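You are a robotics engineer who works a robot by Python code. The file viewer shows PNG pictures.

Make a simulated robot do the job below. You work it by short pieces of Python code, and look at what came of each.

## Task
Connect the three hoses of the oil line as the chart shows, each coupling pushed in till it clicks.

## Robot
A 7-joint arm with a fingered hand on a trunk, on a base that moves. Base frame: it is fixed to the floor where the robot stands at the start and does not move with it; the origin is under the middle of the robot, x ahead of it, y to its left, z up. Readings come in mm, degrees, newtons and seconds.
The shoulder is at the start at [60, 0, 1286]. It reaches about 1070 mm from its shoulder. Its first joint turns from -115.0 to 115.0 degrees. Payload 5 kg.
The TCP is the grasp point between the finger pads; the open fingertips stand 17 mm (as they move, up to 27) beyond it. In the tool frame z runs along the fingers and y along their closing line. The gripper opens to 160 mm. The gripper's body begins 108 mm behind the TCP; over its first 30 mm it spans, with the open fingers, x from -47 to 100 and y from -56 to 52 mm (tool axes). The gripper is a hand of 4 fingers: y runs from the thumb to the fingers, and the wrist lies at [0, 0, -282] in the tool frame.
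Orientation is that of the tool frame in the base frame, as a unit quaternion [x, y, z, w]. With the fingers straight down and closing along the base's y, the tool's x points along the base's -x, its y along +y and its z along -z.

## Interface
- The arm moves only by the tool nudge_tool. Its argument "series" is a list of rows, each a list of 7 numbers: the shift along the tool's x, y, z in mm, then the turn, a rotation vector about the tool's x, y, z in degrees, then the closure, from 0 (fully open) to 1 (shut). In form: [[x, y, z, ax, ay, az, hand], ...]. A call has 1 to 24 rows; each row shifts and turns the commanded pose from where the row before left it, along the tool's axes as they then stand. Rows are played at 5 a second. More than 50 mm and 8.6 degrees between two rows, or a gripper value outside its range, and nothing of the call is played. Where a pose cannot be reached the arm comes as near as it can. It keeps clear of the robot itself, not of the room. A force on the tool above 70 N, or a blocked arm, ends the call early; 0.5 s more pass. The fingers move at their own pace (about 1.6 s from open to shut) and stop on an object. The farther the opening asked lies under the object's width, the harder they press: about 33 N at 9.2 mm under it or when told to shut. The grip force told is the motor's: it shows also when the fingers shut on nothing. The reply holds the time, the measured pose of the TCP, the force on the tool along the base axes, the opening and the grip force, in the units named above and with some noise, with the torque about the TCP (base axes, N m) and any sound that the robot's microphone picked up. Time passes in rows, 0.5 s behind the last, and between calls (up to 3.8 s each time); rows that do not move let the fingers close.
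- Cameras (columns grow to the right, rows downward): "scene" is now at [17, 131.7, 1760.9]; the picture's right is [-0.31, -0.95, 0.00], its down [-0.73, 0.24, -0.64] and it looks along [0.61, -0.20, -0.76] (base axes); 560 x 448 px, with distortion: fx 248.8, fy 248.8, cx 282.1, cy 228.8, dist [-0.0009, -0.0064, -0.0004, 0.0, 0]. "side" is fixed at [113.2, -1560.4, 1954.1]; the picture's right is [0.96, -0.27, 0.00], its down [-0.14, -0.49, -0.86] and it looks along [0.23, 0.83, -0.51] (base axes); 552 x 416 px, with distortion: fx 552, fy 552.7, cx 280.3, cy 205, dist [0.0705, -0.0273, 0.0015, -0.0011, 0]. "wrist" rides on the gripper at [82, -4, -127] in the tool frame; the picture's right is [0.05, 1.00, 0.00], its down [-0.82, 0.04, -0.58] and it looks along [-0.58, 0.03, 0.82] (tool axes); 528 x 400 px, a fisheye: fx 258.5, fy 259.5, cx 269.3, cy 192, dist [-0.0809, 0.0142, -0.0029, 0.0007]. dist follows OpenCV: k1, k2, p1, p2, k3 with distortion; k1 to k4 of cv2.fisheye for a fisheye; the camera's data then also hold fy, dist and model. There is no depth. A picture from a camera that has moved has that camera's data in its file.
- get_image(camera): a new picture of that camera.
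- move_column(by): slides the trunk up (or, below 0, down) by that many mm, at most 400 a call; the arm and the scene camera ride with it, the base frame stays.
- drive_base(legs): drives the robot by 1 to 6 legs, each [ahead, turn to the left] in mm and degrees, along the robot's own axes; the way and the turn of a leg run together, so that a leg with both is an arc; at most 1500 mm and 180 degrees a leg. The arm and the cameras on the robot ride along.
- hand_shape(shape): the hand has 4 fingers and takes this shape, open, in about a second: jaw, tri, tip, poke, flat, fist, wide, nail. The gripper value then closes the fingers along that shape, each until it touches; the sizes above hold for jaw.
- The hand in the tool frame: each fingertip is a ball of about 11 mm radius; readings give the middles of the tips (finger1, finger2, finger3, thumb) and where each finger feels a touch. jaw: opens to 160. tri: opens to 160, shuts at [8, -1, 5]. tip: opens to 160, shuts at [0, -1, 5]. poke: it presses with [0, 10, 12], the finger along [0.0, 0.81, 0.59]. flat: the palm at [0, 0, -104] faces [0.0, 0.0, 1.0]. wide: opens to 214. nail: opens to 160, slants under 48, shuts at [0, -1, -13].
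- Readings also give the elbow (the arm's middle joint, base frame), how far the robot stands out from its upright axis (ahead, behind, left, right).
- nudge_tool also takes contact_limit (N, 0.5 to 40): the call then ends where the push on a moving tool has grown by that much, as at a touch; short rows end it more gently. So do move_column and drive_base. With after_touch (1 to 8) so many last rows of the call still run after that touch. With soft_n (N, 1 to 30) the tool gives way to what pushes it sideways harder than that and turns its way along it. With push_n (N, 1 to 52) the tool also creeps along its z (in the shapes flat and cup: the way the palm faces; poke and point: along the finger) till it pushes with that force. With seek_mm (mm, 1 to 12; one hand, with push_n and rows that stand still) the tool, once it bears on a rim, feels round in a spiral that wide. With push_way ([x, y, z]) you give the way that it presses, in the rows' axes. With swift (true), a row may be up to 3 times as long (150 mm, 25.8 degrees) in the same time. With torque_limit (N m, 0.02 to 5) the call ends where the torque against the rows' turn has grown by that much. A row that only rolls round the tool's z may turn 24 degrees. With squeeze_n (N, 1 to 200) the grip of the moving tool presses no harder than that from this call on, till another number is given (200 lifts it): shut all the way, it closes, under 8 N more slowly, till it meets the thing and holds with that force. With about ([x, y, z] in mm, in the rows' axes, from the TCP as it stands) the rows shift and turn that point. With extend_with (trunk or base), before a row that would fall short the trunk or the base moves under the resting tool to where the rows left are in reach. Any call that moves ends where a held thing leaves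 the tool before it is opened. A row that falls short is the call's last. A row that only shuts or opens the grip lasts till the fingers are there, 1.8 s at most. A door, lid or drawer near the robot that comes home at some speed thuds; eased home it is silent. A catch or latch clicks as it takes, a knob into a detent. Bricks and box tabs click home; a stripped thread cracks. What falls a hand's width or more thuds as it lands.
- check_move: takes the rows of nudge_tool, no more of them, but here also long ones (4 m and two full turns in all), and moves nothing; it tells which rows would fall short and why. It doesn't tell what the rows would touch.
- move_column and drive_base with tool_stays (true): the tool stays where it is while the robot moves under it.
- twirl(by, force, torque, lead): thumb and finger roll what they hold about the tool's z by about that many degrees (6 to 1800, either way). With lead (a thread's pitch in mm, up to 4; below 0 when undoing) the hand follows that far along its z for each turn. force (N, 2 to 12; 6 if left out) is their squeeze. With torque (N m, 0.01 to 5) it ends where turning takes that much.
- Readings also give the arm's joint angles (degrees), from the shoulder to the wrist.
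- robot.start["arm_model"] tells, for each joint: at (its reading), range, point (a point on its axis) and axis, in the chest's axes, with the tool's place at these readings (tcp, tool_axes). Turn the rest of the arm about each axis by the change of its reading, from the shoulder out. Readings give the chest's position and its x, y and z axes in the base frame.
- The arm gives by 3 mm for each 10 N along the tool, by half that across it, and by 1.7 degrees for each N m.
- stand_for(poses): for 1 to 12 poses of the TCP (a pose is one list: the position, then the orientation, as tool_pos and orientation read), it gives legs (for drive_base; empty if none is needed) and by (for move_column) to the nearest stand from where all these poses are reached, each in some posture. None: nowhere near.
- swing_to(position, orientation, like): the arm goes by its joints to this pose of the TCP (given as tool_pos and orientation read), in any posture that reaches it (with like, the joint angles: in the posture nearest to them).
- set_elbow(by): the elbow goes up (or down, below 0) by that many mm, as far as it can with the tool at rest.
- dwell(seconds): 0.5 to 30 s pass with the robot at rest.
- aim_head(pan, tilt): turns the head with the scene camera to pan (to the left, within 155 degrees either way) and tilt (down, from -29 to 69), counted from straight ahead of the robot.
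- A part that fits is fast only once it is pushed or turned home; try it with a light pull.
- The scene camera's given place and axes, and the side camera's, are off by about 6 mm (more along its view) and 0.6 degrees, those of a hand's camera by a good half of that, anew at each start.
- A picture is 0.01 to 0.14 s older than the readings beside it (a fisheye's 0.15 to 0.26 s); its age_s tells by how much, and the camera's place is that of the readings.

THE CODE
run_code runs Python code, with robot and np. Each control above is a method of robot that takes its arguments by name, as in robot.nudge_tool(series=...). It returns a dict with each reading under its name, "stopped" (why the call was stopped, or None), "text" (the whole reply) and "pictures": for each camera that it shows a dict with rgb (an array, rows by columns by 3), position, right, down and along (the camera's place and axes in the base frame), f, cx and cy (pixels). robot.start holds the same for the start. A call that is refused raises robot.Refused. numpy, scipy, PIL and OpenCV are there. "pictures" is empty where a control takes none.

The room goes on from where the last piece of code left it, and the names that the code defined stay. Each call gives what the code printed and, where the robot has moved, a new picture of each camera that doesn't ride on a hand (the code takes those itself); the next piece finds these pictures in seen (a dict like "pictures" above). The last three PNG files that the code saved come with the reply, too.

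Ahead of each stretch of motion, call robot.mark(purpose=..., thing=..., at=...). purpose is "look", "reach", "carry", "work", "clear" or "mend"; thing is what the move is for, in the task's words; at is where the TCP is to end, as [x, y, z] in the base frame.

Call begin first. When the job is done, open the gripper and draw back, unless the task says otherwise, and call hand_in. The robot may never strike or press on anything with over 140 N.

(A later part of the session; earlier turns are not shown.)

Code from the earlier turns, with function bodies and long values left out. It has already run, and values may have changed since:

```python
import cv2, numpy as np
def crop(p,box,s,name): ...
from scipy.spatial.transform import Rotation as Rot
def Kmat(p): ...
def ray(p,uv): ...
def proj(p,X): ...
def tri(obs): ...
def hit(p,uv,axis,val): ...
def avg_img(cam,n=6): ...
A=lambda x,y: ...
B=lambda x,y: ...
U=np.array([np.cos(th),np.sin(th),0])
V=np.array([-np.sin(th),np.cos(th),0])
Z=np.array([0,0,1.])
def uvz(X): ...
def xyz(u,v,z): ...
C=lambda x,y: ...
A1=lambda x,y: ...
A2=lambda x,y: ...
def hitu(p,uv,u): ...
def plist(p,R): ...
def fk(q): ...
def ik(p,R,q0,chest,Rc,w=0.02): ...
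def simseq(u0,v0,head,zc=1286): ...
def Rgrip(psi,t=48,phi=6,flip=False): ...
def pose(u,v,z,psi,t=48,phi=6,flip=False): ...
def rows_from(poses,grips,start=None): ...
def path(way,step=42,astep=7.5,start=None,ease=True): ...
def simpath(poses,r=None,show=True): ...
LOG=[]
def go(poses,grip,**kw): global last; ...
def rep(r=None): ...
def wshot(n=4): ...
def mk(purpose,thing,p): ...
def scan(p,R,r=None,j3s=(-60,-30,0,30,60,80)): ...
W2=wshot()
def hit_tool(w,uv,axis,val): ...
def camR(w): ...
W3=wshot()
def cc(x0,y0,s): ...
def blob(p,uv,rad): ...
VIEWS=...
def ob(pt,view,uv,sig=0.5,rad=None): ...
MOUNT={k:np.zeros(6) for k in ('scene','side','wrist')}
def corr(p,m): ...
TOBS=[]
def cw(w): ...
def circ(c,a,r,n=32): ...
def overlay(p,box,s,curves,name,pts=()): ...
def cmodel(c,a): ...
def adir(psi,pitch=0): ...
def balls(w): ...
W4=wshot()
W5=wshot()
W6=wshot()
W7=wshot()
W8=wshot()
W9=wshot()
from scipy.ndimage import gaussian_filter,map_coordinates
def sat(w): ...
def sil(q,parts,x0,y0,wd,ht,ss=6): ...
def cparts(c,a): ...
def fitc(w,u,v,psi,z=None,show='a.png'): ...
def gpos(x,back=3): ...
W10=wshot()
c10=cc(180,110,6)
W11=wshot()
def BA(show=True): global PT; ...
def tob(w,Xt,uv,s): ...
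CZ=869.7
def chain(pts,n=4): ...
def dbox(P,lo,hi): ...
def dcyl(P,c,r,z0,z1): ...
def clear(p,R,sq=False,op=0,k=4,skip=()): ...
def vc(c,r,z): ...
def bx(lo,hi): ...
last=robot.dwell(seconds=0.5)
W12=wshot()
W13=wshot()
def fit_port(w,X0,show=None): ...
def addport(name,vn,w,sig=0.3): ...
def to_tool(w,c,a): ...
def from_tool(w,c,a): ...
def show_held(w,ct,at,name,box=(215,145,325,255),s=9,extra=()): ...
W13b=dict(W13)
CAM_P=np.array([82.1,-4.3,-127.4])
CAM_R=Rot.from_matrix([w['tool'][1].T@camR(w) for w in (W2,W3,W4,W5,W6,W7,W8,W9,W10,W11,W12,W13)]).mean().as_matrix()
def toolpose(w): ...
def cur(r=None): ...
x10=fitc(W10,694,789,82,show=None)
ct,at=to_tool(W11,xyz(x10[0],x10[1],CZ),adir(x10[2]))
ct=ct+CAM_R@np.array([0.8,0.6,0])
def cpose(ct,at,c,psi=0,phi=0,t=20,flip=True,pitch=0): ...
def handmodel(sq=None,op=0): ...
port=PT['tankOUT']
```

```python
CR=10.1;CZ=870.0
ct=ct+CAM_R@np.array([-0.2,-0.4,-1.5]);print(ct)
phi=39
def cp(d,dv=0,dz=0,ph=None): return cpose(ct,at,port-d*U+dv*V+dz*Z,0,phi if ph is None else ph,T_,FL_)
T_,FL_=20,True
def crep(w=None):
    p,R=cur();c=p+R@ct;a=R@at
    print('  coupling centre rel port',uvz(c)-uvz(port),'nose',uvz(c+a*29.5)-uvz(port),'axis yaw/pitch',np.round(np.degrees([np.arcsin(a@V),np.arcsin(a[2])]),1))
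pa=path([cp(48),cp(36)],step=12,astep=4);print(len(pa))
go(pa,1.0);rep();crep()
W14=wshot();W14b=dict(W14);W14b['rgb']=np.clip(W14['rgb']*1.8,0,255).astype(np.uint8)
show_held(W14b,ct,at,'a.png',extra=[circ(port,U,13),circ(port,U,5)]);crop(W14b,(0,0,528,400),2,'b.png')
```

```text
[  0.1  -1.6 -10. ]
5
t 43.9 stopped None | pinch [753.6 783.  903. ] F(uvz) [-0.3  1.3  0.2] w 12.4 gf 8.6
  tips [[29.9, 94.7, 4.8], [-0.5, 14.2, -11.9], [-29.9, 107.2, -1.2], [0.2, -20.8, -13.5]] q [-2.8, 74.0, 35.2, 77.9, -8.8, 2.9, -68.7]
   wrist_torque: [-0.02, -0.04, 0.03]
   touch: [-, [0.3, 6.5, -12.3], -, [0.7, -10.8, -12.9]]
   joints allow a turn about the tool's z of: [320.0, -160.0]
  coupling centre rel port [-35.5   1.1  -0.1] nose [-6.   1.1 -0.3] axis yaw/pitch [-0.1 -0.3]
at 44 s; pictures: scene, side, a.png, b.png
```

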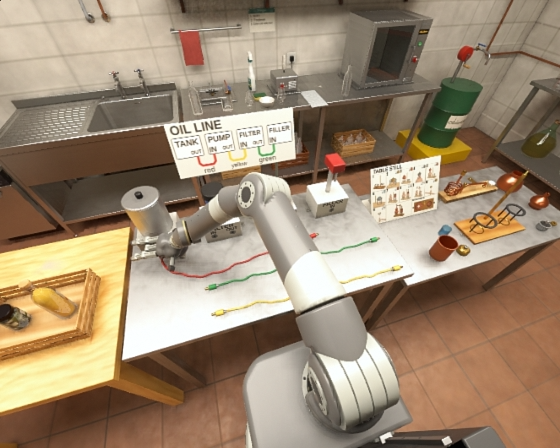

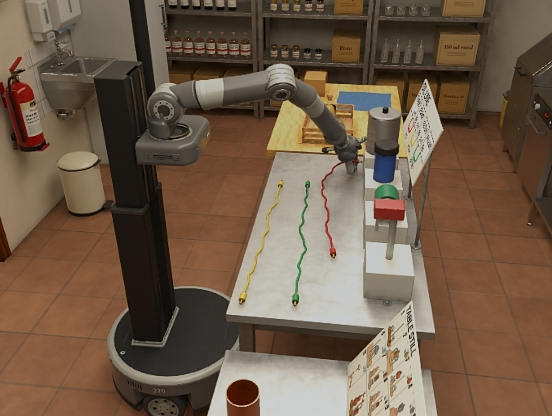

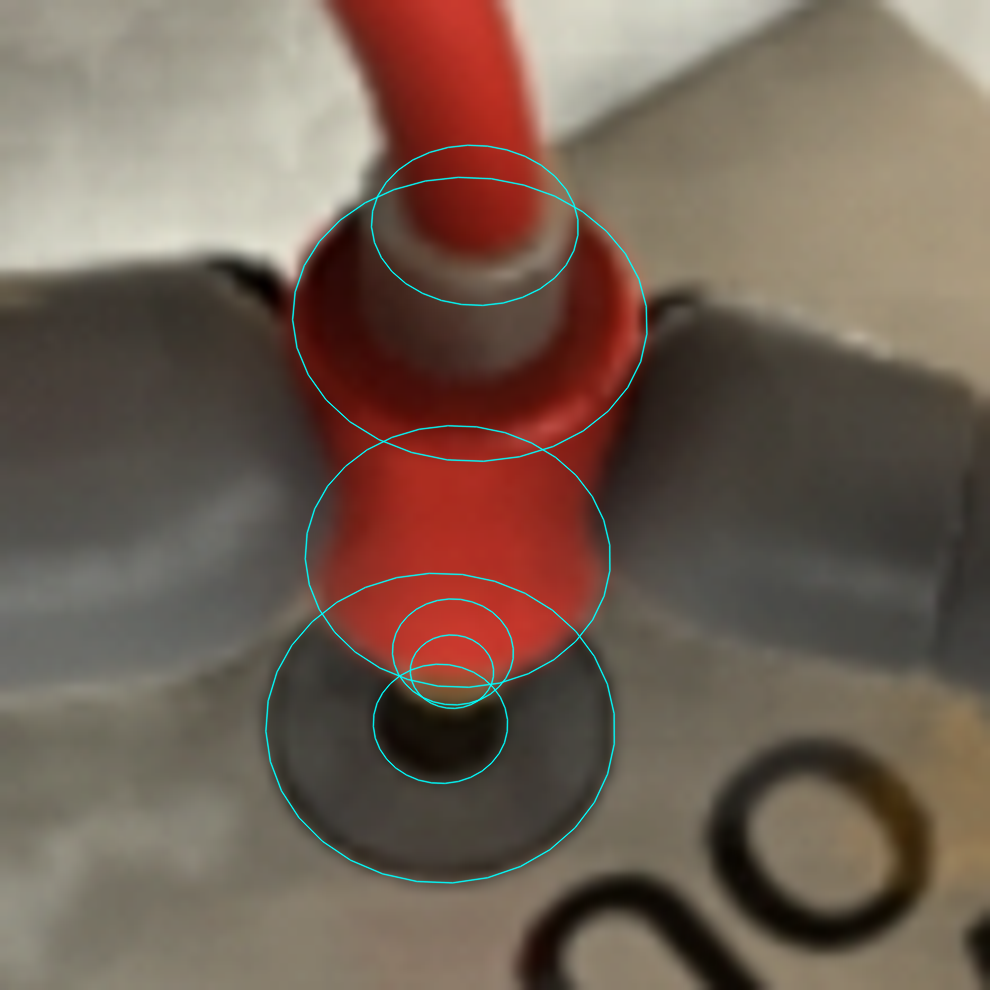

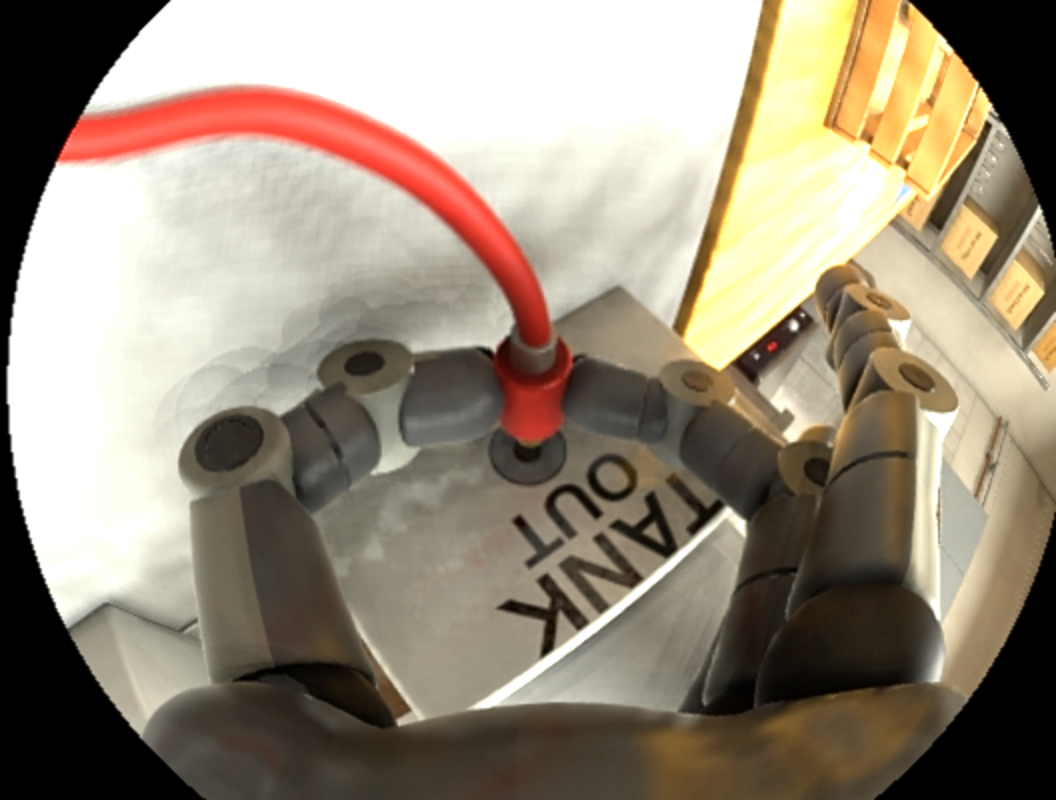

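```python
mk('work','red hose, left coupling into TANK OUT',cp(13)[0])
go([cp(d,-0.2,0) for d in (33,30,27,24,21,18,15,13,11)],1.0,contact_limit=6);rep();crep()
def bright(w,g=1.8): q=dict(w);q['rgb']=np.clip(w['rgb']*float(g),0,255).astype(np.uint8);return q
W15=wshot();show_held(bright(W15),ct,at,'a.png',extra=[circ(port,U,13),circ(port,U,5)])
```

```text
t 46.3 stopped stopped in row 8: the force on the tool changed by as much as was asked; the commanded pose now lies on the row's line, as far along as the tool got | pinch [767.1 780.9 901.7] F(uvz) [-1.2  2.8  0.4] w 12.5 gf 20.5
  tips [[29.9, 94.7, 4.8], [-0.5, 14.2, -11.9], [-29.9, 107.2, -1.2], [-0.2, -19.4, -15.2]] q [-2.7, 75.3, 35.6, 74.8, -10.0, 4.8, -69.7]
   wrist_torque: [-0.02, -0.04, 0.0]
   touch: [-, [-0.9, 8.1, -12.4], -, [0.7, -10.6, -13.8]]
   joints allow a turn about the tool's z of: [320.0, -150.0]
   stopped in row 8: the force on the tool changed by as much as was asked; the commanded pose now lies on the row's line, as far along as the tool got
  coupling centre rel port [-21.1   0.8   0.6] nose [8.4 0.8 0.7] axis yaw/pitch [-0.   0.2]
at 46 s; pictures: scene, side, a.png
```

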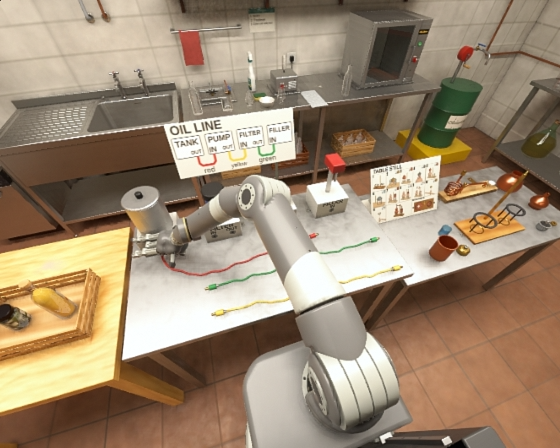

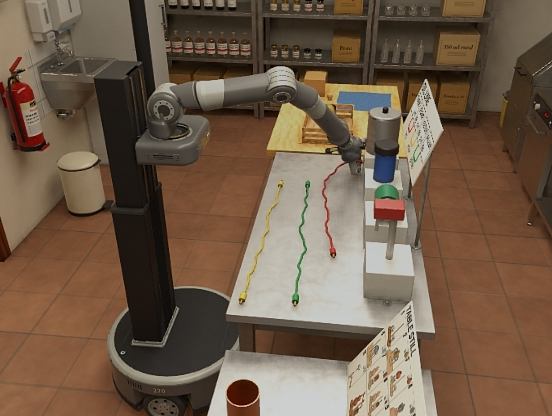

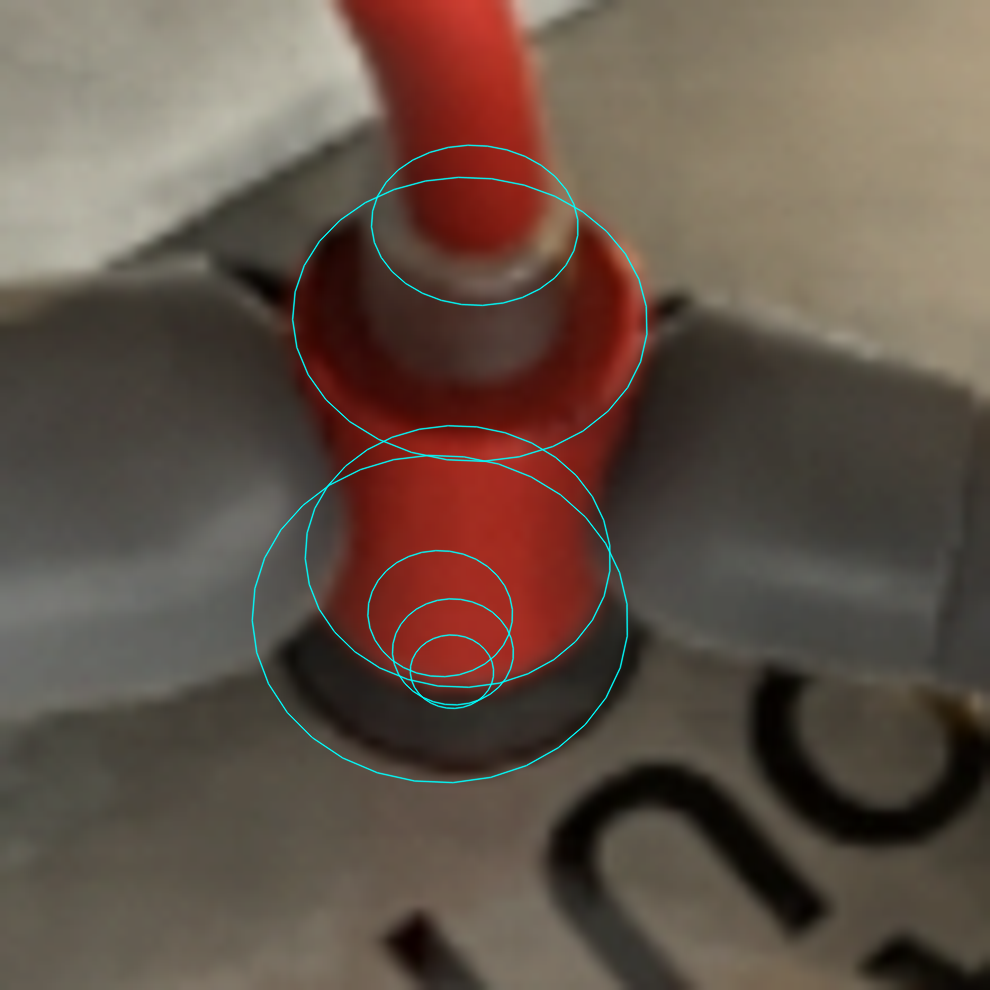

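```python
go([cp(d,1.2,0.6) for d in (19,17,15,13,11.5,10,8.5,7)],1.0,contact_limit=22);rep();crep()
W16=wshot();show_held(bright(W16),ct,at,'a.png',extra=[circ(port,U,13),circ(port,U,5)])
```

```text
t 48.2 stopped None | pinch [773.5 781.2 902.4] F(uvz) [-15.9  -1.3   0.1] w 12.8 gf 20.2
  tips [[29.9, 94.7, 4.8], [-0.5, 14.2, -11.9], [-29.9, 107.2, -1.2], [-0.9, -20.6, -16.1]] q [-2.7, 76.3, 36.0, 73.1, -10.9, 5.8, -70.5]
   wrist_torque: [-0.25, -0.68, 0.0]
   touch: [-, [0.1, 8.0, -11.9], [-41.6, 68.5, -55.5], [-0.2, -10.7, -15.7]]
   joints allow a turn about the tool's z of: [310.0, -140.0]
   heard: snap
  coupling centre rel port [-15.1  -0.1   0.6] nose [14.4  0.1  1. ] axis yaw/pitch [0.3 0.8]
at 48 s; pictures: scene, side, a.png
```

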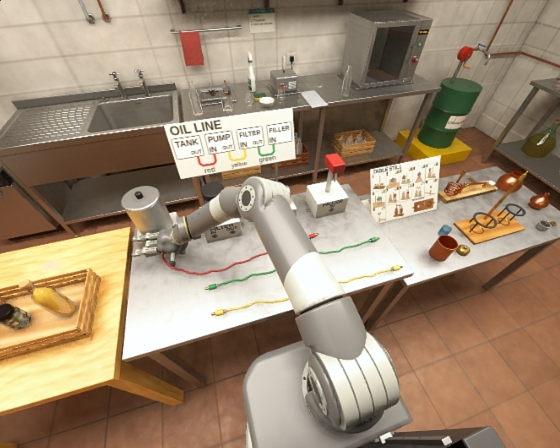

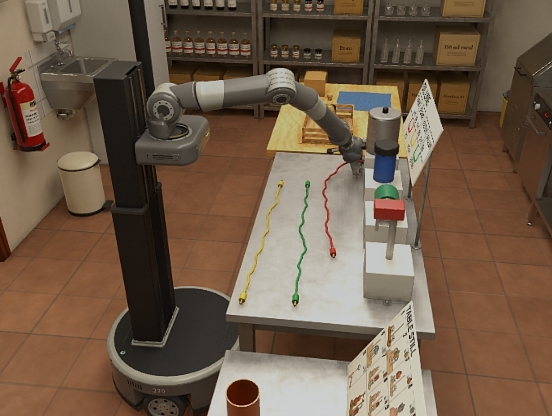

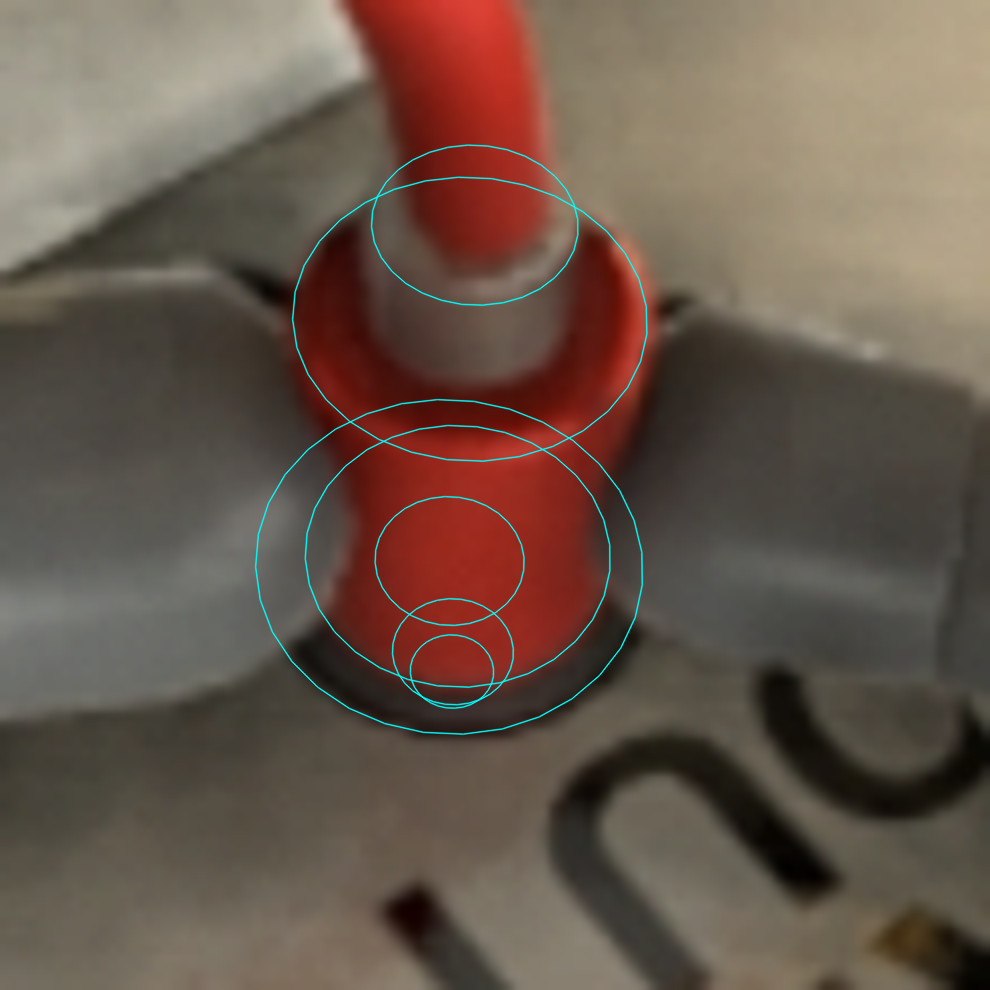

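```python
CMD=cp(7,1.2,0.6)
def go(poses,grip,start=None,**kw):
    global last,CMD
    n=len(poses)
    g=list(grip) if hasattr(grip,'__len__') else [grip]*n
    rows=rows_from(poses,g,start)
    for i in range(0,n,24):
        r=robot.nudge_tool(series=rows[i:i+24],**kw);last=r;LOG.append(r)
        if r['stopped']: break
    CMD=cur() if r['stopped'] else poses[-1]
    return r
go([cp(d,1.2,0.6) for d in (11,15,18,18,18)],1.0,start=CMD);rep();crep()
W17=wshot();show_held(bright(W17),ct,at,'a.png',extra=[circ(port,U,13),circ(port,U,5)])
S3=avg_img('scene');D3=avg_img('side');crop(S3,(260,195,380,275),9,'b.png');crop(D3,(300,200,380,290),10,'c.png')
```

```text
t 49.2 stopped None | pinch [773.8 780.6 902.6] F(uvz) [ 0.1  4.3 -1. ] w 11.9 gf 19.6
  tips [[29.9, 94.7, 4.8], [-0.5, 14.2, -11.9], [-29.9, 107.2, -1.2], [-0.8, -20.1, -15.4]] q [-2.9, 75.5, 35.5, 74.0, -10.6, 5.2, -69.8]
   mean force: [2.71, 3.4, -1.29]
   wrist_torque: [-0.19, -0.23, 0.15]
   touch: [-, [0.4, 7.8, -12.0], [-40.8, 68.1, -54.8], [0.0, -11.2, -14.1]]
   joints allow a turn about the tool's z of: [320.0, -150.0]
  coupling centre rel port [-15.2  -1.   -0.2] nose [14.3 -0.9  0.2] axis yaw/pitch [0.2 0.8]
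at 49 s; pictures: scene, side, a.png, b.png, c.png
```

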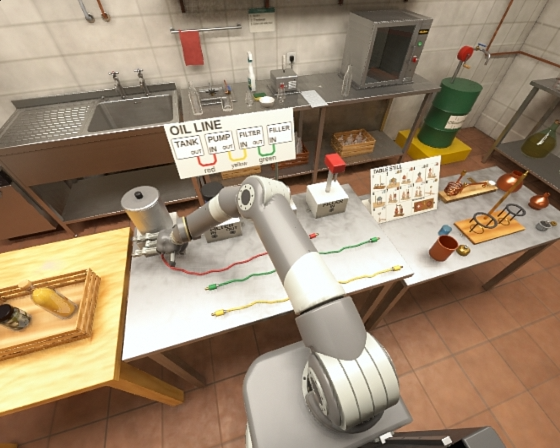

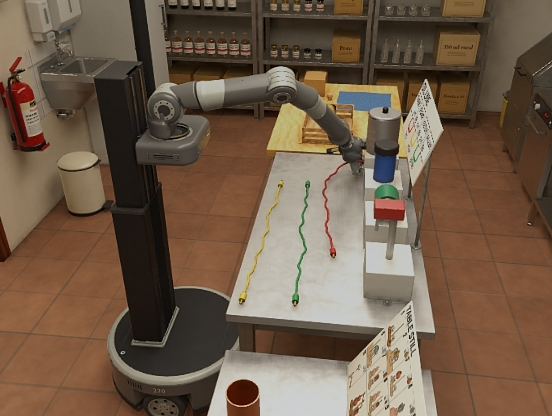

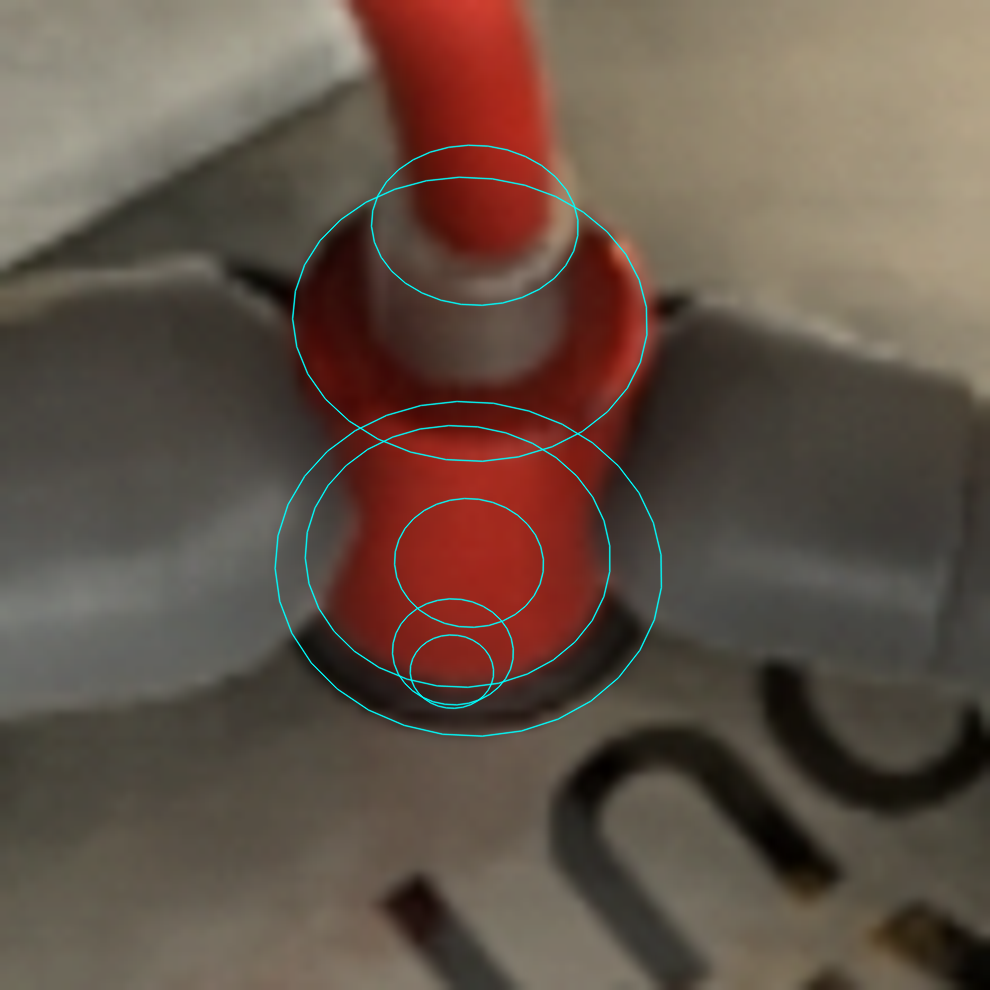

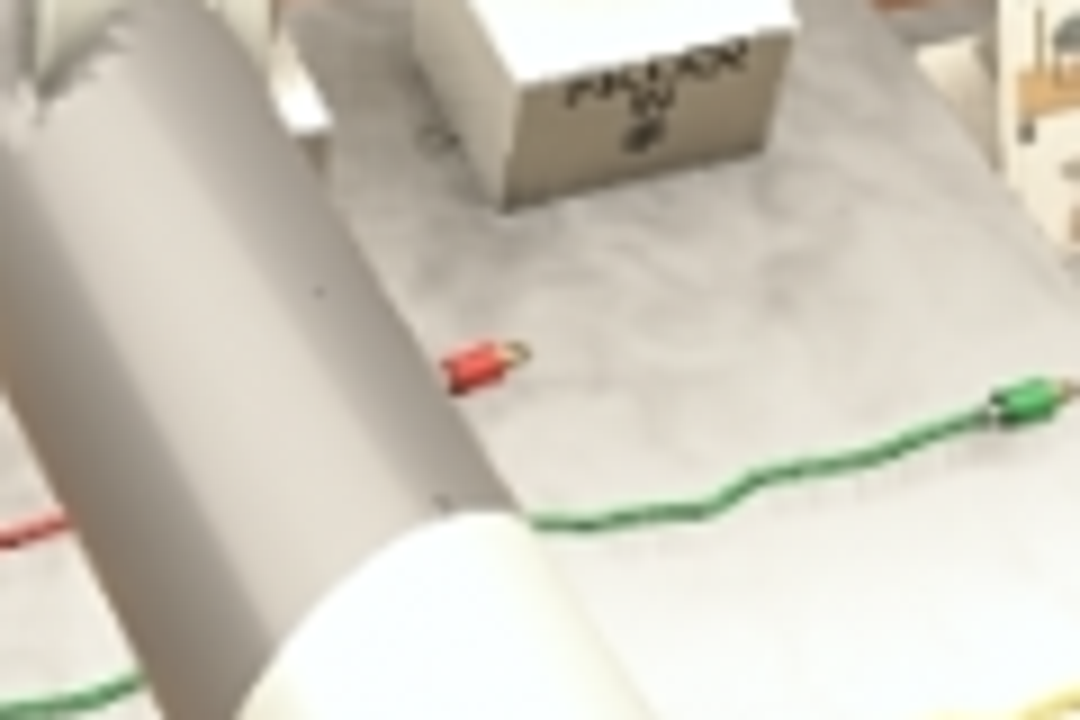

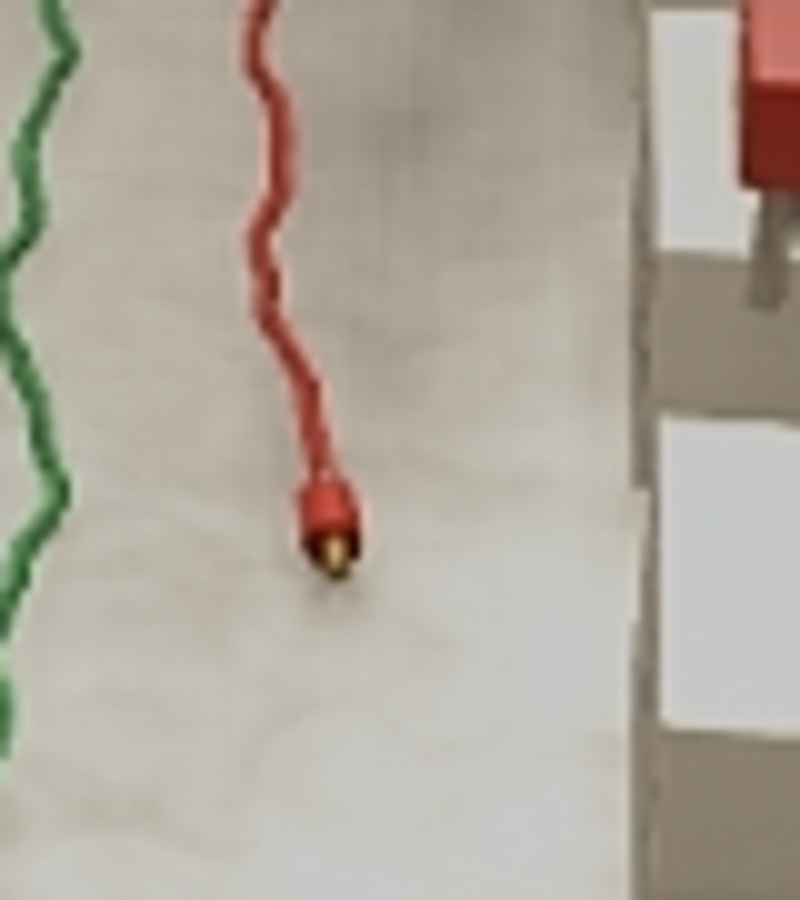

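```python
def cs(w): return corr(w,MOUNT['scene'])
def cd(w): return corr(w,MOUNT['side'])
s3=cc(260,195,9);d3=cc(300,200,10)
print(uvz(hit(cs(S3),s3(474,367),2,CZ)),uvz(hit(cs(S3),s3(528,352),2,CZ)))
print(uvz(hit(cd(D3),d3(331,520),2,CZ)),uvz(hit(cd(D3),d3(338,570),2,CZ)),uvz(hit(cd(D3),d3(320,470),2,CZ)),uvz(hit(cd(D3),d3(308,385),2,CZ-5)))
ct0=np.array([0.,-1.8,-10]);at0=np.array([-0.94,0,0.342])
for ps in (-85,-80,-75):
  for sq in ((125,125),(95,107)):
    print(ps,sq,clear(*pose(692,125,873,ps,20,2,True),sq,op=5,skip=('table',)))
print('pumpIN flipped')
for phi in (0,10,20):
  for sq in ((93,107),(93,93)): print(phi,sq,clear(*cpose(ct0,at0,PT['pumpIN']-14*U,0,phi),sq,k=4))
```

```text
[689.9 135.2 870. ] [691.1 105.1 870. ]
[688.9 133.1 870. ] [692.4 104.9 870. ] [683.8 161.9 870. ] [677.1 220.5 865. ]
-85 (125, 125) [(-4.5, 'f1', 'pump'), (19.3, 'f3', 'filler'), (34.9, 'f2', 'pump'), (46.9, 'f3', 'pump')]
-85 (95, 107) [(9.8, 'f1', 'pump'), (12.8, 'f3', 'filler'), (34.9, 'f2', 'pump'), (52.1, 'f3', 'pump')]
-80 (125, 125) [(-11.2, 'f1', 'pump'), (30.5, 'f3', 'filler'), (32.8, 'f2', 'pump'), (39.9, 'f3', 'pump')]
-80 (95, 107) [(7.0, 'f1', 'pump'), (22.5, 'f3', 'filler'), (32.8, 'f2', 'pump'), (46.0, 'f3', 'pump')]
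-75 (125, 125) [(-16.7, 'f1', 'pump'), (31.9, 'f2', 'pump'), (32.4, 'f3', 'pump'), (41.8, 'f3', 'filler')]
-75 (95, 107) [(6.1, 'f1', 'pump'), (31.9, 'f2', 'pump'), (32.4, 'f3', 'filler'), (39.4, 'f3', 'pump')]
pumpIN flipped
0 (93, 107) [(4.2, 'thumb', 'pump'), (4.4, 'f1', 'table'), (5.6, 'f2', 'pump'), (15.2, 'f3', 'pump')]
0 (93, 93) [(4.2, 'thumb', 'pump'), (4.4, 'f1', 'table'), (5.6, 'f2', 'pump'), (11.2, 'f3', 'pump')]
10 (93, 107) [(4.2, 'thumb', 'pump'), (5.6, 'f2', 'pump'), (12.7, 'f3', 'pump'), (21.3, 'f1', 'table')]
10 (93, 93) [(4.2, 'thumb', 'pump'), (5.6, 'f2', 'pump'), (7.5, 'f3', 'pump'), (21.3, 'f1', 'table')]
20 (93, 107) [(4.2, 'thumb', 'pump'), (5.6, 'f2', 'pump'), (12.6, 'f3', 'pump'), (20.4, 'thumb', 'table')]
20 (93, 93) [(4.2, 'thumb', 'pump'), (4.9, 'f3', 'pump'), (5.6, 'f2', 'pump'), (20.4, 'thumb', 'table')]
at 49 s; pictures: none, as the robot has not moved
```

```python
for ps in (-90,-93,-96,-99):
    print(ps,clear(*pose(689.5,136.5,873,ps,20,2,True),(125,125),op=5,k=2,skip=('table',)))
for n in ('pumpIN','filtOUT','fillIN','filtIN','pumpOUT'):
  for fl in (True,False):
    a0=at0*np.array([1 if fl else -1,1,1])
    best=[]
    for phi in (0,8,15,25,35,40,45,50):
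        sq=(95,107) if fl else (100,107)
        c=[x for x in clear(*cpose(ct0,a0,PT[n]-14.5*U,0,phi,20,fl),sq,k=8) if not(x[1] in('thumb','f2') and x[2]!='table')][0]
        best.append((phi,c))
    print(n,'flip' if fl else 'cam on top',sorted(best,key=lambda b:-b[1][0])[:3])
```

```text
-90 [(-7.0, 'f1', 'pump'), (19.7, 'f3', 'filler')]
-93 [(-4.6, 'f1', 'pump'), (13.2, 'f3', 'filler')]
-96 [(-0.6, 'f1', 'pump'), (6.7, 'f3', 'filler')]
-99 [(0.3, 'f3', 'filler'), (2.5, 'f1', 'pump')]
pumpIN flip [(8, (13.0, 'f3', 'pump')), (15, (12.8, 'f3', 'pump')), (25, (12.4, 'f3', 'pump'))]
pumpIN cam on top [(45, (1.2, 'thumb', 'table')), (50, (-2.2, 'thumb', 'table')), (40, (-5.3, 'f1', 'pump'))]
filtOUT flip [(40, (2.6, 'f3', 'filter')), (45, (1.5, 'thumb', 'table')), (50, (-1.9, 'thumb', 'table'))]
filtOUT cam on top [(40, (5.0, 'thumb', 'table')), (45, (1.5, 'thumb', 'table')), (35, (-0.0, 'cam', 'filtcyl'))]
fillIN flip [(40, (2.5, 'f3', 'filler')), (45, (1.0, 'thumb', 'table')), (35, (-1.5, 'f3', 'filler'))]
fillIN cam on top [(45, (1.0, 'thumb', 'table')), (50, (-2.3, 'thumb', 'table')), (40, (-5.5, 'f1', 'filler'))]
filtIN flip [(8, (12.8, 'f3', 'filter')), (15, (12.6, 'f3', 'filter')), (25, (12.2, 'f3', 'filter'))]
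filtIN cam on top [(45, (1.1, 'thumb', 'table')), (50, (-2.3, 'thumb', 'table')), (40, (-5.4, 'f1', 'filter'))]
pumpOUT flip [(40, (2.3, 'f3', 'pump')), (45, (1.1, 'thumb', 'table')), (50, (-2.2, 'thumb', 'table'))]
pumpOUT cam on top [(0, (-12.6, 'cam', 'motor')), (8, (-12.6, 'cam', 'motor')), (15, (-12.6, 'cam', 'motor'))]
at 49 s; pictures: none, as the robot has not moved
```

```python
def seatexit(P0,dist=32):
    p,R=P0;return (p-R[:,2]*dist-U*10,R)
P0=cur()
pre=pose(655,142,915,-92,20,2,True)
way=[seatexit(P0),pose(700,720,965,-10,20,22,True),pose(645,260,955,-78,20,4,True),pre]
pa=path(way,step=44,astep=7.5,start=P0);print(len(pa))
print([clear(*a,(125,125),op=5,k=1)[0] for a in pa])
q=simpath(pa)
print(robot.check_move(series=rows_from(pa,[.8]*len(pa)))['text'])
```

```text
19
[(12.8, 'thumb', 'table'), (29.1, 'f3', 'tankcyl'), (41.0, 'f3', 'tankcyl'), (43.3, 'f3', 'tankcyl'), (36.4, 'f3', 'tankcyl'), (37.4, 'f3', 'tankcyl'), (49.6, 'f3', 'tank'), (59.8, 'f3', 'filter'), (37.3, 'f3', 'filter'), (32.0, 'f3', 'filter'), (27.2, 'f3', 'filter'), (22.8, 'f3', 'filter'), (26.2, 'f1', 'filter'), (16.1, 'f3', 'pump'), (13.3, 'f3', 'pump'), (7.6, 'f3', 'pump'), (4.2, 'f3', 'pump'), (1.5, 'f1', 'pump'), (7.7, 'f1', 'pump')]
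0 [769.3 780.5 904.7] [ -1.4  73.2  35.8  77.9 -10.2   3.9 -69.4] 0.0 [ 476.1  386.6 1367.4]
1 [748.  761.9 923.6] [ -5.   65.   29.   85.6  -5.6   1.3 -64.3] 0.0 [ 458.9  404.6 1418.8]
2 [728.4 744.8 938.2] [-13.9  57.1  18.   90.9  -0.6   1.7 -58.4] 0.0 [ 428.   447.9 1465.4]
3 [711.8 723.2 949.1] [-23.2  51.7   7.1  94.8   2.7   4.  -53.1] 0.0 [ 394.5  486.4 1495.4]
4 [701.7 690.3 953.3] [-28.4  48.8  -0.1  98.5   5.    5.3 -49.1] 0.0 [ 373.7  502.8 1511.6]
5 [696.4 649.  952.5] [-29.9  47.1  -4.4 102.1   7.1   5.4 -46. ] 0.0 [ 364.9  503.9 1521.3]
6 [691.3 607.2 951.5] [-31.1  45.8  -8.3 105.1   8.9   5.8 -43.4] 0.0 [ 358.5  504.  1528.3]
7 [686.2 565.5 950.5] [-32.   44.9 -12.2 107.5  10.4   6.8 -41. ] 0.0 [ 354.1  503.8 1533.1]
8 [681.1 523.7 949.5] [-32.6  44.5 -15.9 109.4  11.5   8.1 -38.8] 0.0 [ 351.8  503.2 1535.8]
9 [676.  482.  948.5] [-32.8  44.5 -19.4 110.8  12.4   9.8 -36.9] 0.0 [ 351.8  502.  1536.6]
10 [670.9 440.2 947.5] [-32.7  44.8 -22.7 111.7  13.   11.8 -35.2] 0.0 [ 354.1  500.1 1535.4]
11 [665.8 398.5 946.5] [-32.2  45.5 -25.8 112.   13.4  14.2 -33.6] 0.0 [ 358.7  497.3 1532.4]
12 [660.7 356.7 945.5] [-31.2  46.6 -28.7 111.7  13.5  16.8 -32.2] 0.0 [ 365.4  493.5 1527.4]
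13 [655.6 315.  944.5] [-29.8  48.  -31.5 110.9  13.5  19.7 -31. ] 0.0 [ 374.2  488.3 1520.5]
14 [651.3 273.4 942.1] [-27.7  49.8 -33.7 109.4  13.5  22.7 -30. ] 0.0 [ 385.8  480.3 1511.1]
15 [650.5 232.8 934.5] [-24.3  52.3 -34.7 106.9  13.7  25.2 -29.6] 0.0 [ 401.8  466.2 1497.5]
16 [652.9 192.9 921.8] [-19.9  55.4 -34.9 103.2  14.2  27.5 -29.7] 0.0 [ 420.2  446.2 1479.9]
17 [655.7 153.1 908.3] [-15.5  58.7 -35.1  98.8  14.5  30.3 -29.6] 0.0 [ 437.3  424.1 1459.7]
18 [656.9 137.2 902.9] [-13.7  60.2 -35.3  96.8  14.6  31.6 -29.5] 0.0 [ 443.6  414.8 1450.9]
every row is in reach
fingertips at the last pose, as now bent (base frame): [[751.0, -141.0, 890.0], [669.0, -128.0, 914.0], [739.0, -196.0, 916.0], [638.0, -113.0, 916.0]]
at 49 s; pictures: scene, side
```

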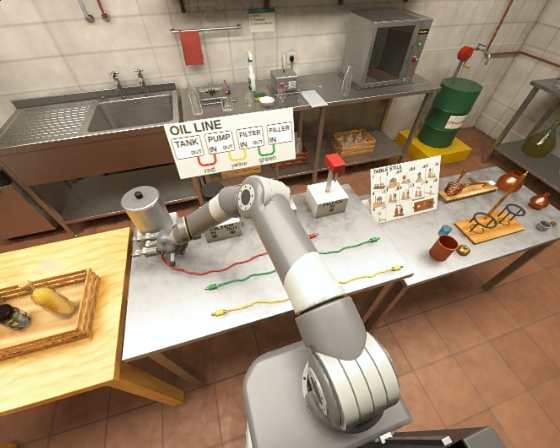

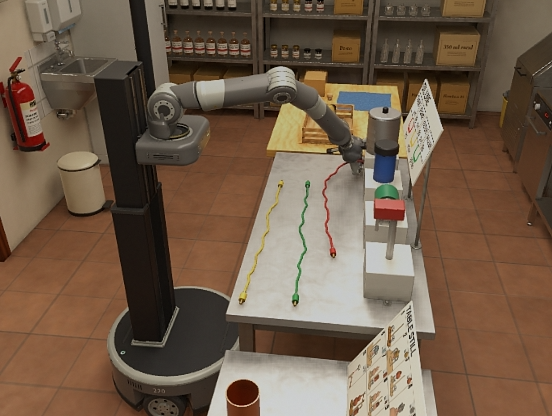

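```python
def release_rows(P0):
    p,R=P0
    return [(p-U*1.5,R),(p-U*2,R),(p-R[:,2]*10-U*4,R),(p-R[:,2]*30-U*12,R)]
pre=pose(640,140,918,-92,20,2,True)
rr=release_rows(P0)
mk('clear','red hose, left coupling',rr[-1][0])
go([CMD],0.80,start=CMD);rep()
```

```text
t 51.3 stopped None | pinch [772.9 781.8 903.5] F(uvz) [-0.8 -0.4 -0.8] w 32.0 gf 0.1
  tips [[30.3, 122.5, -13.2], [0.1, 26.1, -11.2], [-30.2, 122.1, -13.2], [0.6, -28.9, -14.0]] q [-2.9, 75.5, 35.5, 74.0, -10.6, 5.2, -69.8]
   mean force: [-0.4, 0.09, -0.2]
   wrist_torque: [0.02, -0.02, 0.0]
   joints allow a turn about the tool's z of: [320.0, -150.0]
at 51 s; pictures: scene, side
```

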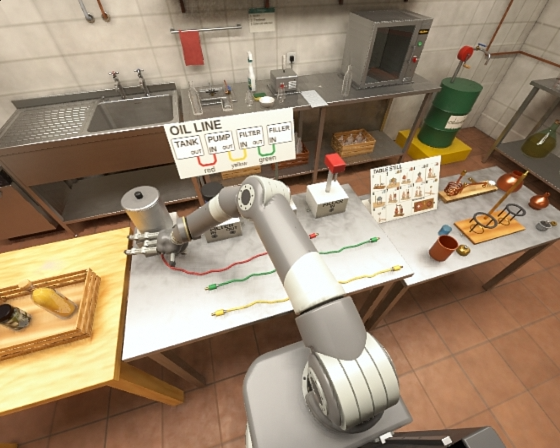

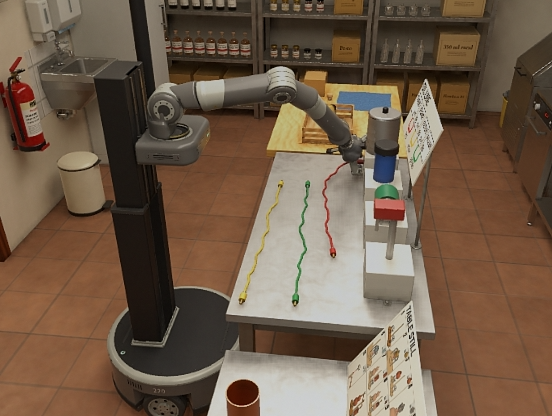

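```python
W18=wshot();show_held(bright(W18),ct,at,'a.png',extra=cmodel(port-13*U,U))
p,R=cur()
ex=[(p-R[:,2]*9-U*3,R),(p-R[:,2]*30-U*12,R)]
way=[pose(690,720,965,-10,20,22,True),pose(622,260,955,-76,20,4,True),pre]
pa=ex+path(way,step=44,astep=7.5,start=ex[-1],ease=False);print(len(pa))
print(min(clear(*a,(125,125),op=5,k=1)[0] for a in pa[1:]))
mk('reach','red hose, right coupling',pose(689,136,873,-95,20,2,True)[0])
go(pa,0.81);rep()
W19=wshot();crop(W19,(0,0,528,400),2,'b.png')
x=fitc(W19,689.5,134,-85,show='c.png');print(x)
```

```text
19
(19.7, 'f1', 'pump')
t 55.6 stopped None | pinch [634.2 141.2 918.2] F(uvz) [0.3 0.1 0.6] w 30.7 gf 0.1
  tips [[29.7, 125.3, -14.9], [-0.6, 25.1, -12.2], [-30.2, 122.7, -13.1], [0.4, -27.5, -13.9]] q [-13.5, 58.6, -34.8, 99.9, 14.5, 30.5, -29.9]
   wrist_torque: [-0.01, -0.01, 0.02]
   joints allow a turn about the tool's z of: [250.0, -190.0]
[692.1 138.4 -82.5]
at 56 s; pictures: scene, side, a.png, b.png, c.png
```

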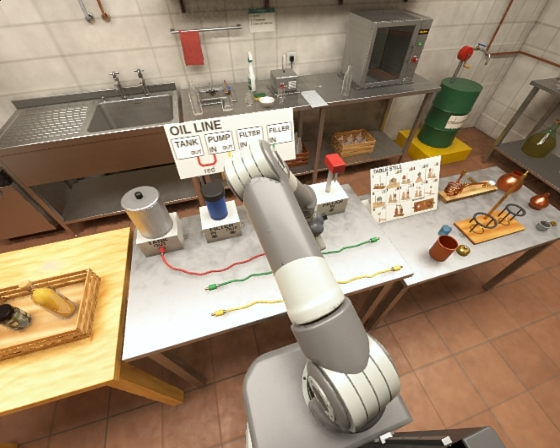

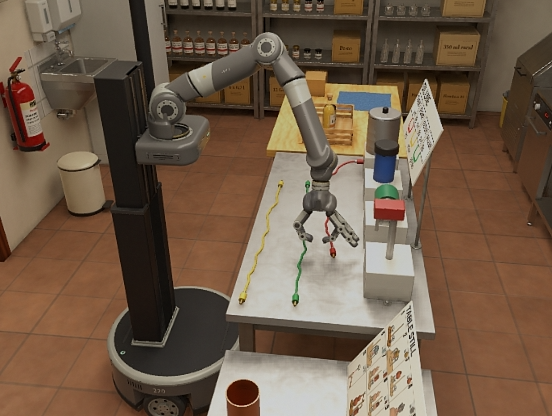

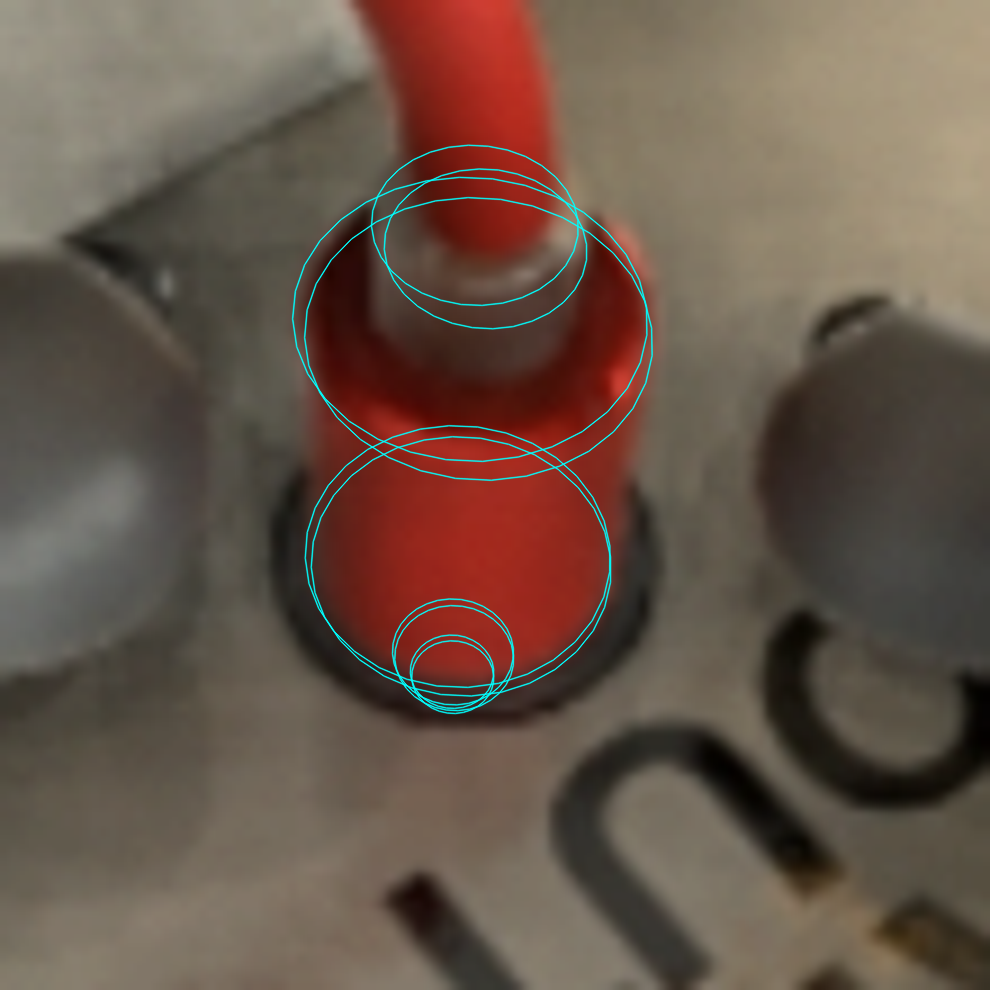

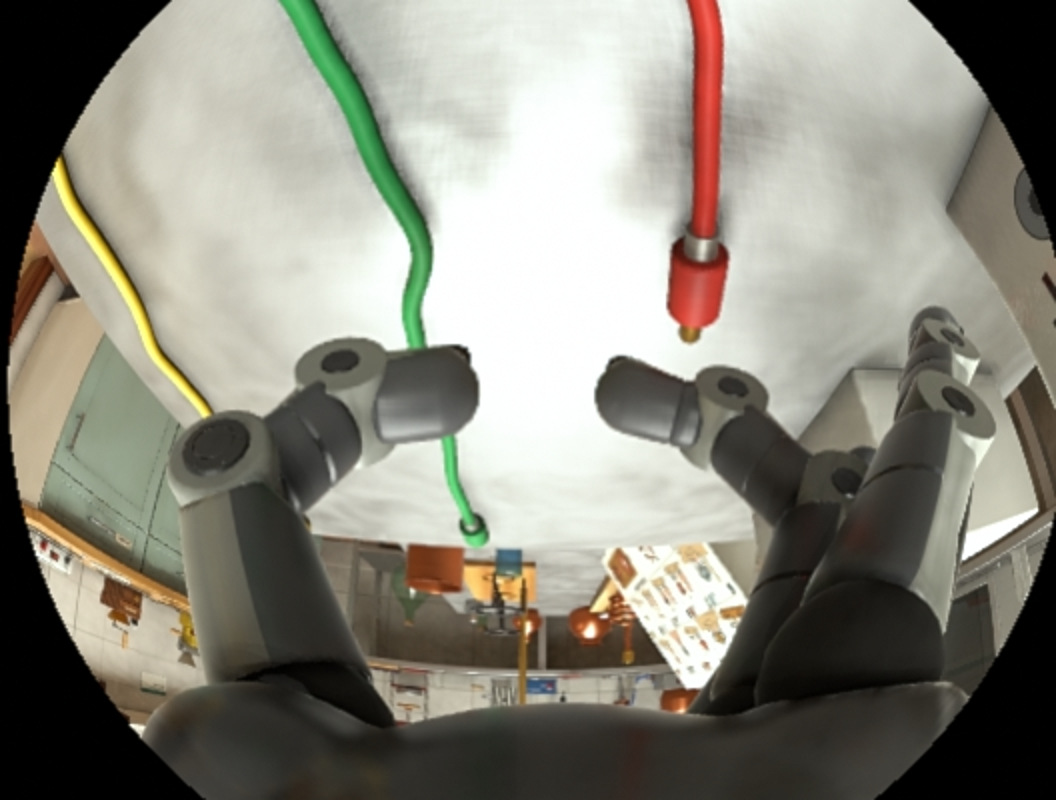

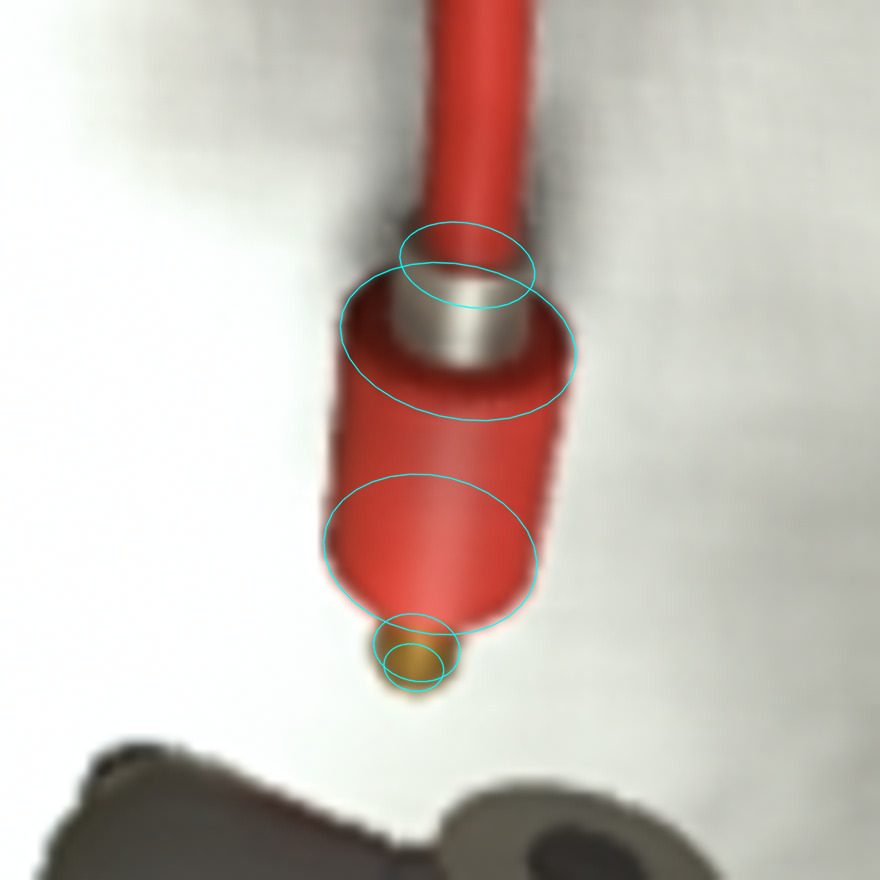

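```python
print('pump corner',uvz(hit(cw(W19),C(947,209),2,860)),'filler corner',uvz(hit(cw(W19),C(852,369),2,860)))
for uu in (692,686,681):
  for t_ in (20,15,11):
    print(uu,t_,[(ps,clear(*pose(uu,139,873,ps,t_,2,True),(125,125),op=12,k=1,skip=('table',))[0][:2]) for ps in (-88,-91,-94,-97)])
for t_ in (15,11):
    a0=np.array([-np.cos(np.radians(t_)),0,np.sin(np.radians(t_))])
    for phi in (6,12): print(t_,phi,clear(*cpose(ct0,a0,PT['pumpIN']-14*U,0,phi,t_),(93,100),k=5))
```

```text
pump corner [801. 185. 860.] filler corner [801.1  76.6 860. ]
692 20 [(-88, (-13.2, 'f1')), (-91, (-10.2, 'f1')), (-94, (-5.9, 'f1')), (-97, (-3.2, 'f1'))]
692 15 [(-88, (-11.1, 'f1')), (-91, (-7.9, 'f1')), (-94, (-3.2, 'f1')), (-97, (-0.1, 'f1'))]
692 11 [(-88, (-9.3, 'f1')), (-91, (-5.7, 'f1')), (-94, (-0.9, 'f1')), (-97, (2.7, 'f1'))]
686 20 [(-88, (-10.2, 'f1')), (-91, (-7.7, 'f1')), (-94, (-3.8, 'f1')), (-97, (-0.0, 'f1'))]
686 15 [(-88, (-9.6, 'f1')), (-91, (-5.7, 'f1')), (-94, (-1.4, 'f1')), (-97, (2.7, 'f1'))]
686 11 [(-88, (-8.5, 'f1')), (-91, (-3.8, 'f1')), (-94, (0.8, 'f1')), (-97, (5.0, 'f1'))]
681 20 [(-88, (-10.2, 'f1')), (-91, (-5.4, 'f1')), (-94, (-1.7, 'f1')), (-97, (2.4, 'f1'))]
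681 15 [(-88, (-8.8, 'f1')), (-91, (-3.8, 'f1')), (-94, (0.4, 'f1')), (-97, (4.8, 'f1'))]
681 11 [(-88, (-7.5, 'f1')), (-91, (-2.2, 'f1')), (-94, (2.2, 'f1')), (-97, (5.5, 'f3'))]
15 6 [(3.3, 'thumb', 'pump'), (5.5, 'f2', 'pump'), (8.9, 'f3', 'pump'), (9.2, 'block', 'motor'), (16.5, 'f1', 'table')]
15 12 [(3.3, 'thumb', 'pump'), (5.5, 'f2', 'pump'), (8.1, 'block', 'motor'), (8.4, 'f3', 'pump'), (24.8, 'f3', 'motor')]
11 6 [(-1.3, 'block', 'motor'), (2.5, 'thumb', 'pump'), (5.2, 'f2', 'pump'), (8.3, 'f3', 'pump'), (18.3, 'f1', 'table')]
11 12 [(-2.8, 'block', 'motor'), (2.5, 'thumb', 'pump'), (5.1, 'f2', 'pump'), (7.5, 'f3', 'pump'), (18.8, 'f3', 'motor')]
at 56 s; pictures: none, as the robot has not moved
```

```python
def boxedges(v):
    lo=(791,v-80,860);hi=(931,v+80,960);E=[]
    for a in range(3):
        o=[i for i in range(3) if i!=a]
        for s in(0,1):
            for t in(0,1):
                P=np.zeros((12,3));P[:,a]=np.linspace(lo[a],hi[a],12);P[:,o[0]]=(lo,hi)[s][o[0]];P[:,o[1]]=(lo,hi)[t][o[1]]
                if a==0 or P[0,0]==791: E.append(np.array([xyz(*x) for x in P]))
    return E
overlay(cw(bright(W19,1.2)),(370,40,528,290),5,boxedges(261)+boxedges(0)+[circ(PT['pumpOUT'],U,13),circ(PT['pumpOUT'],U,5)],'a.png')
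overlay(cw(W19),(215,240,265,285),12,cmodel(PT['grnR'],adir(-88)),'b.png');
```

```text
at 56 s; pictures: a.png, b.png
```

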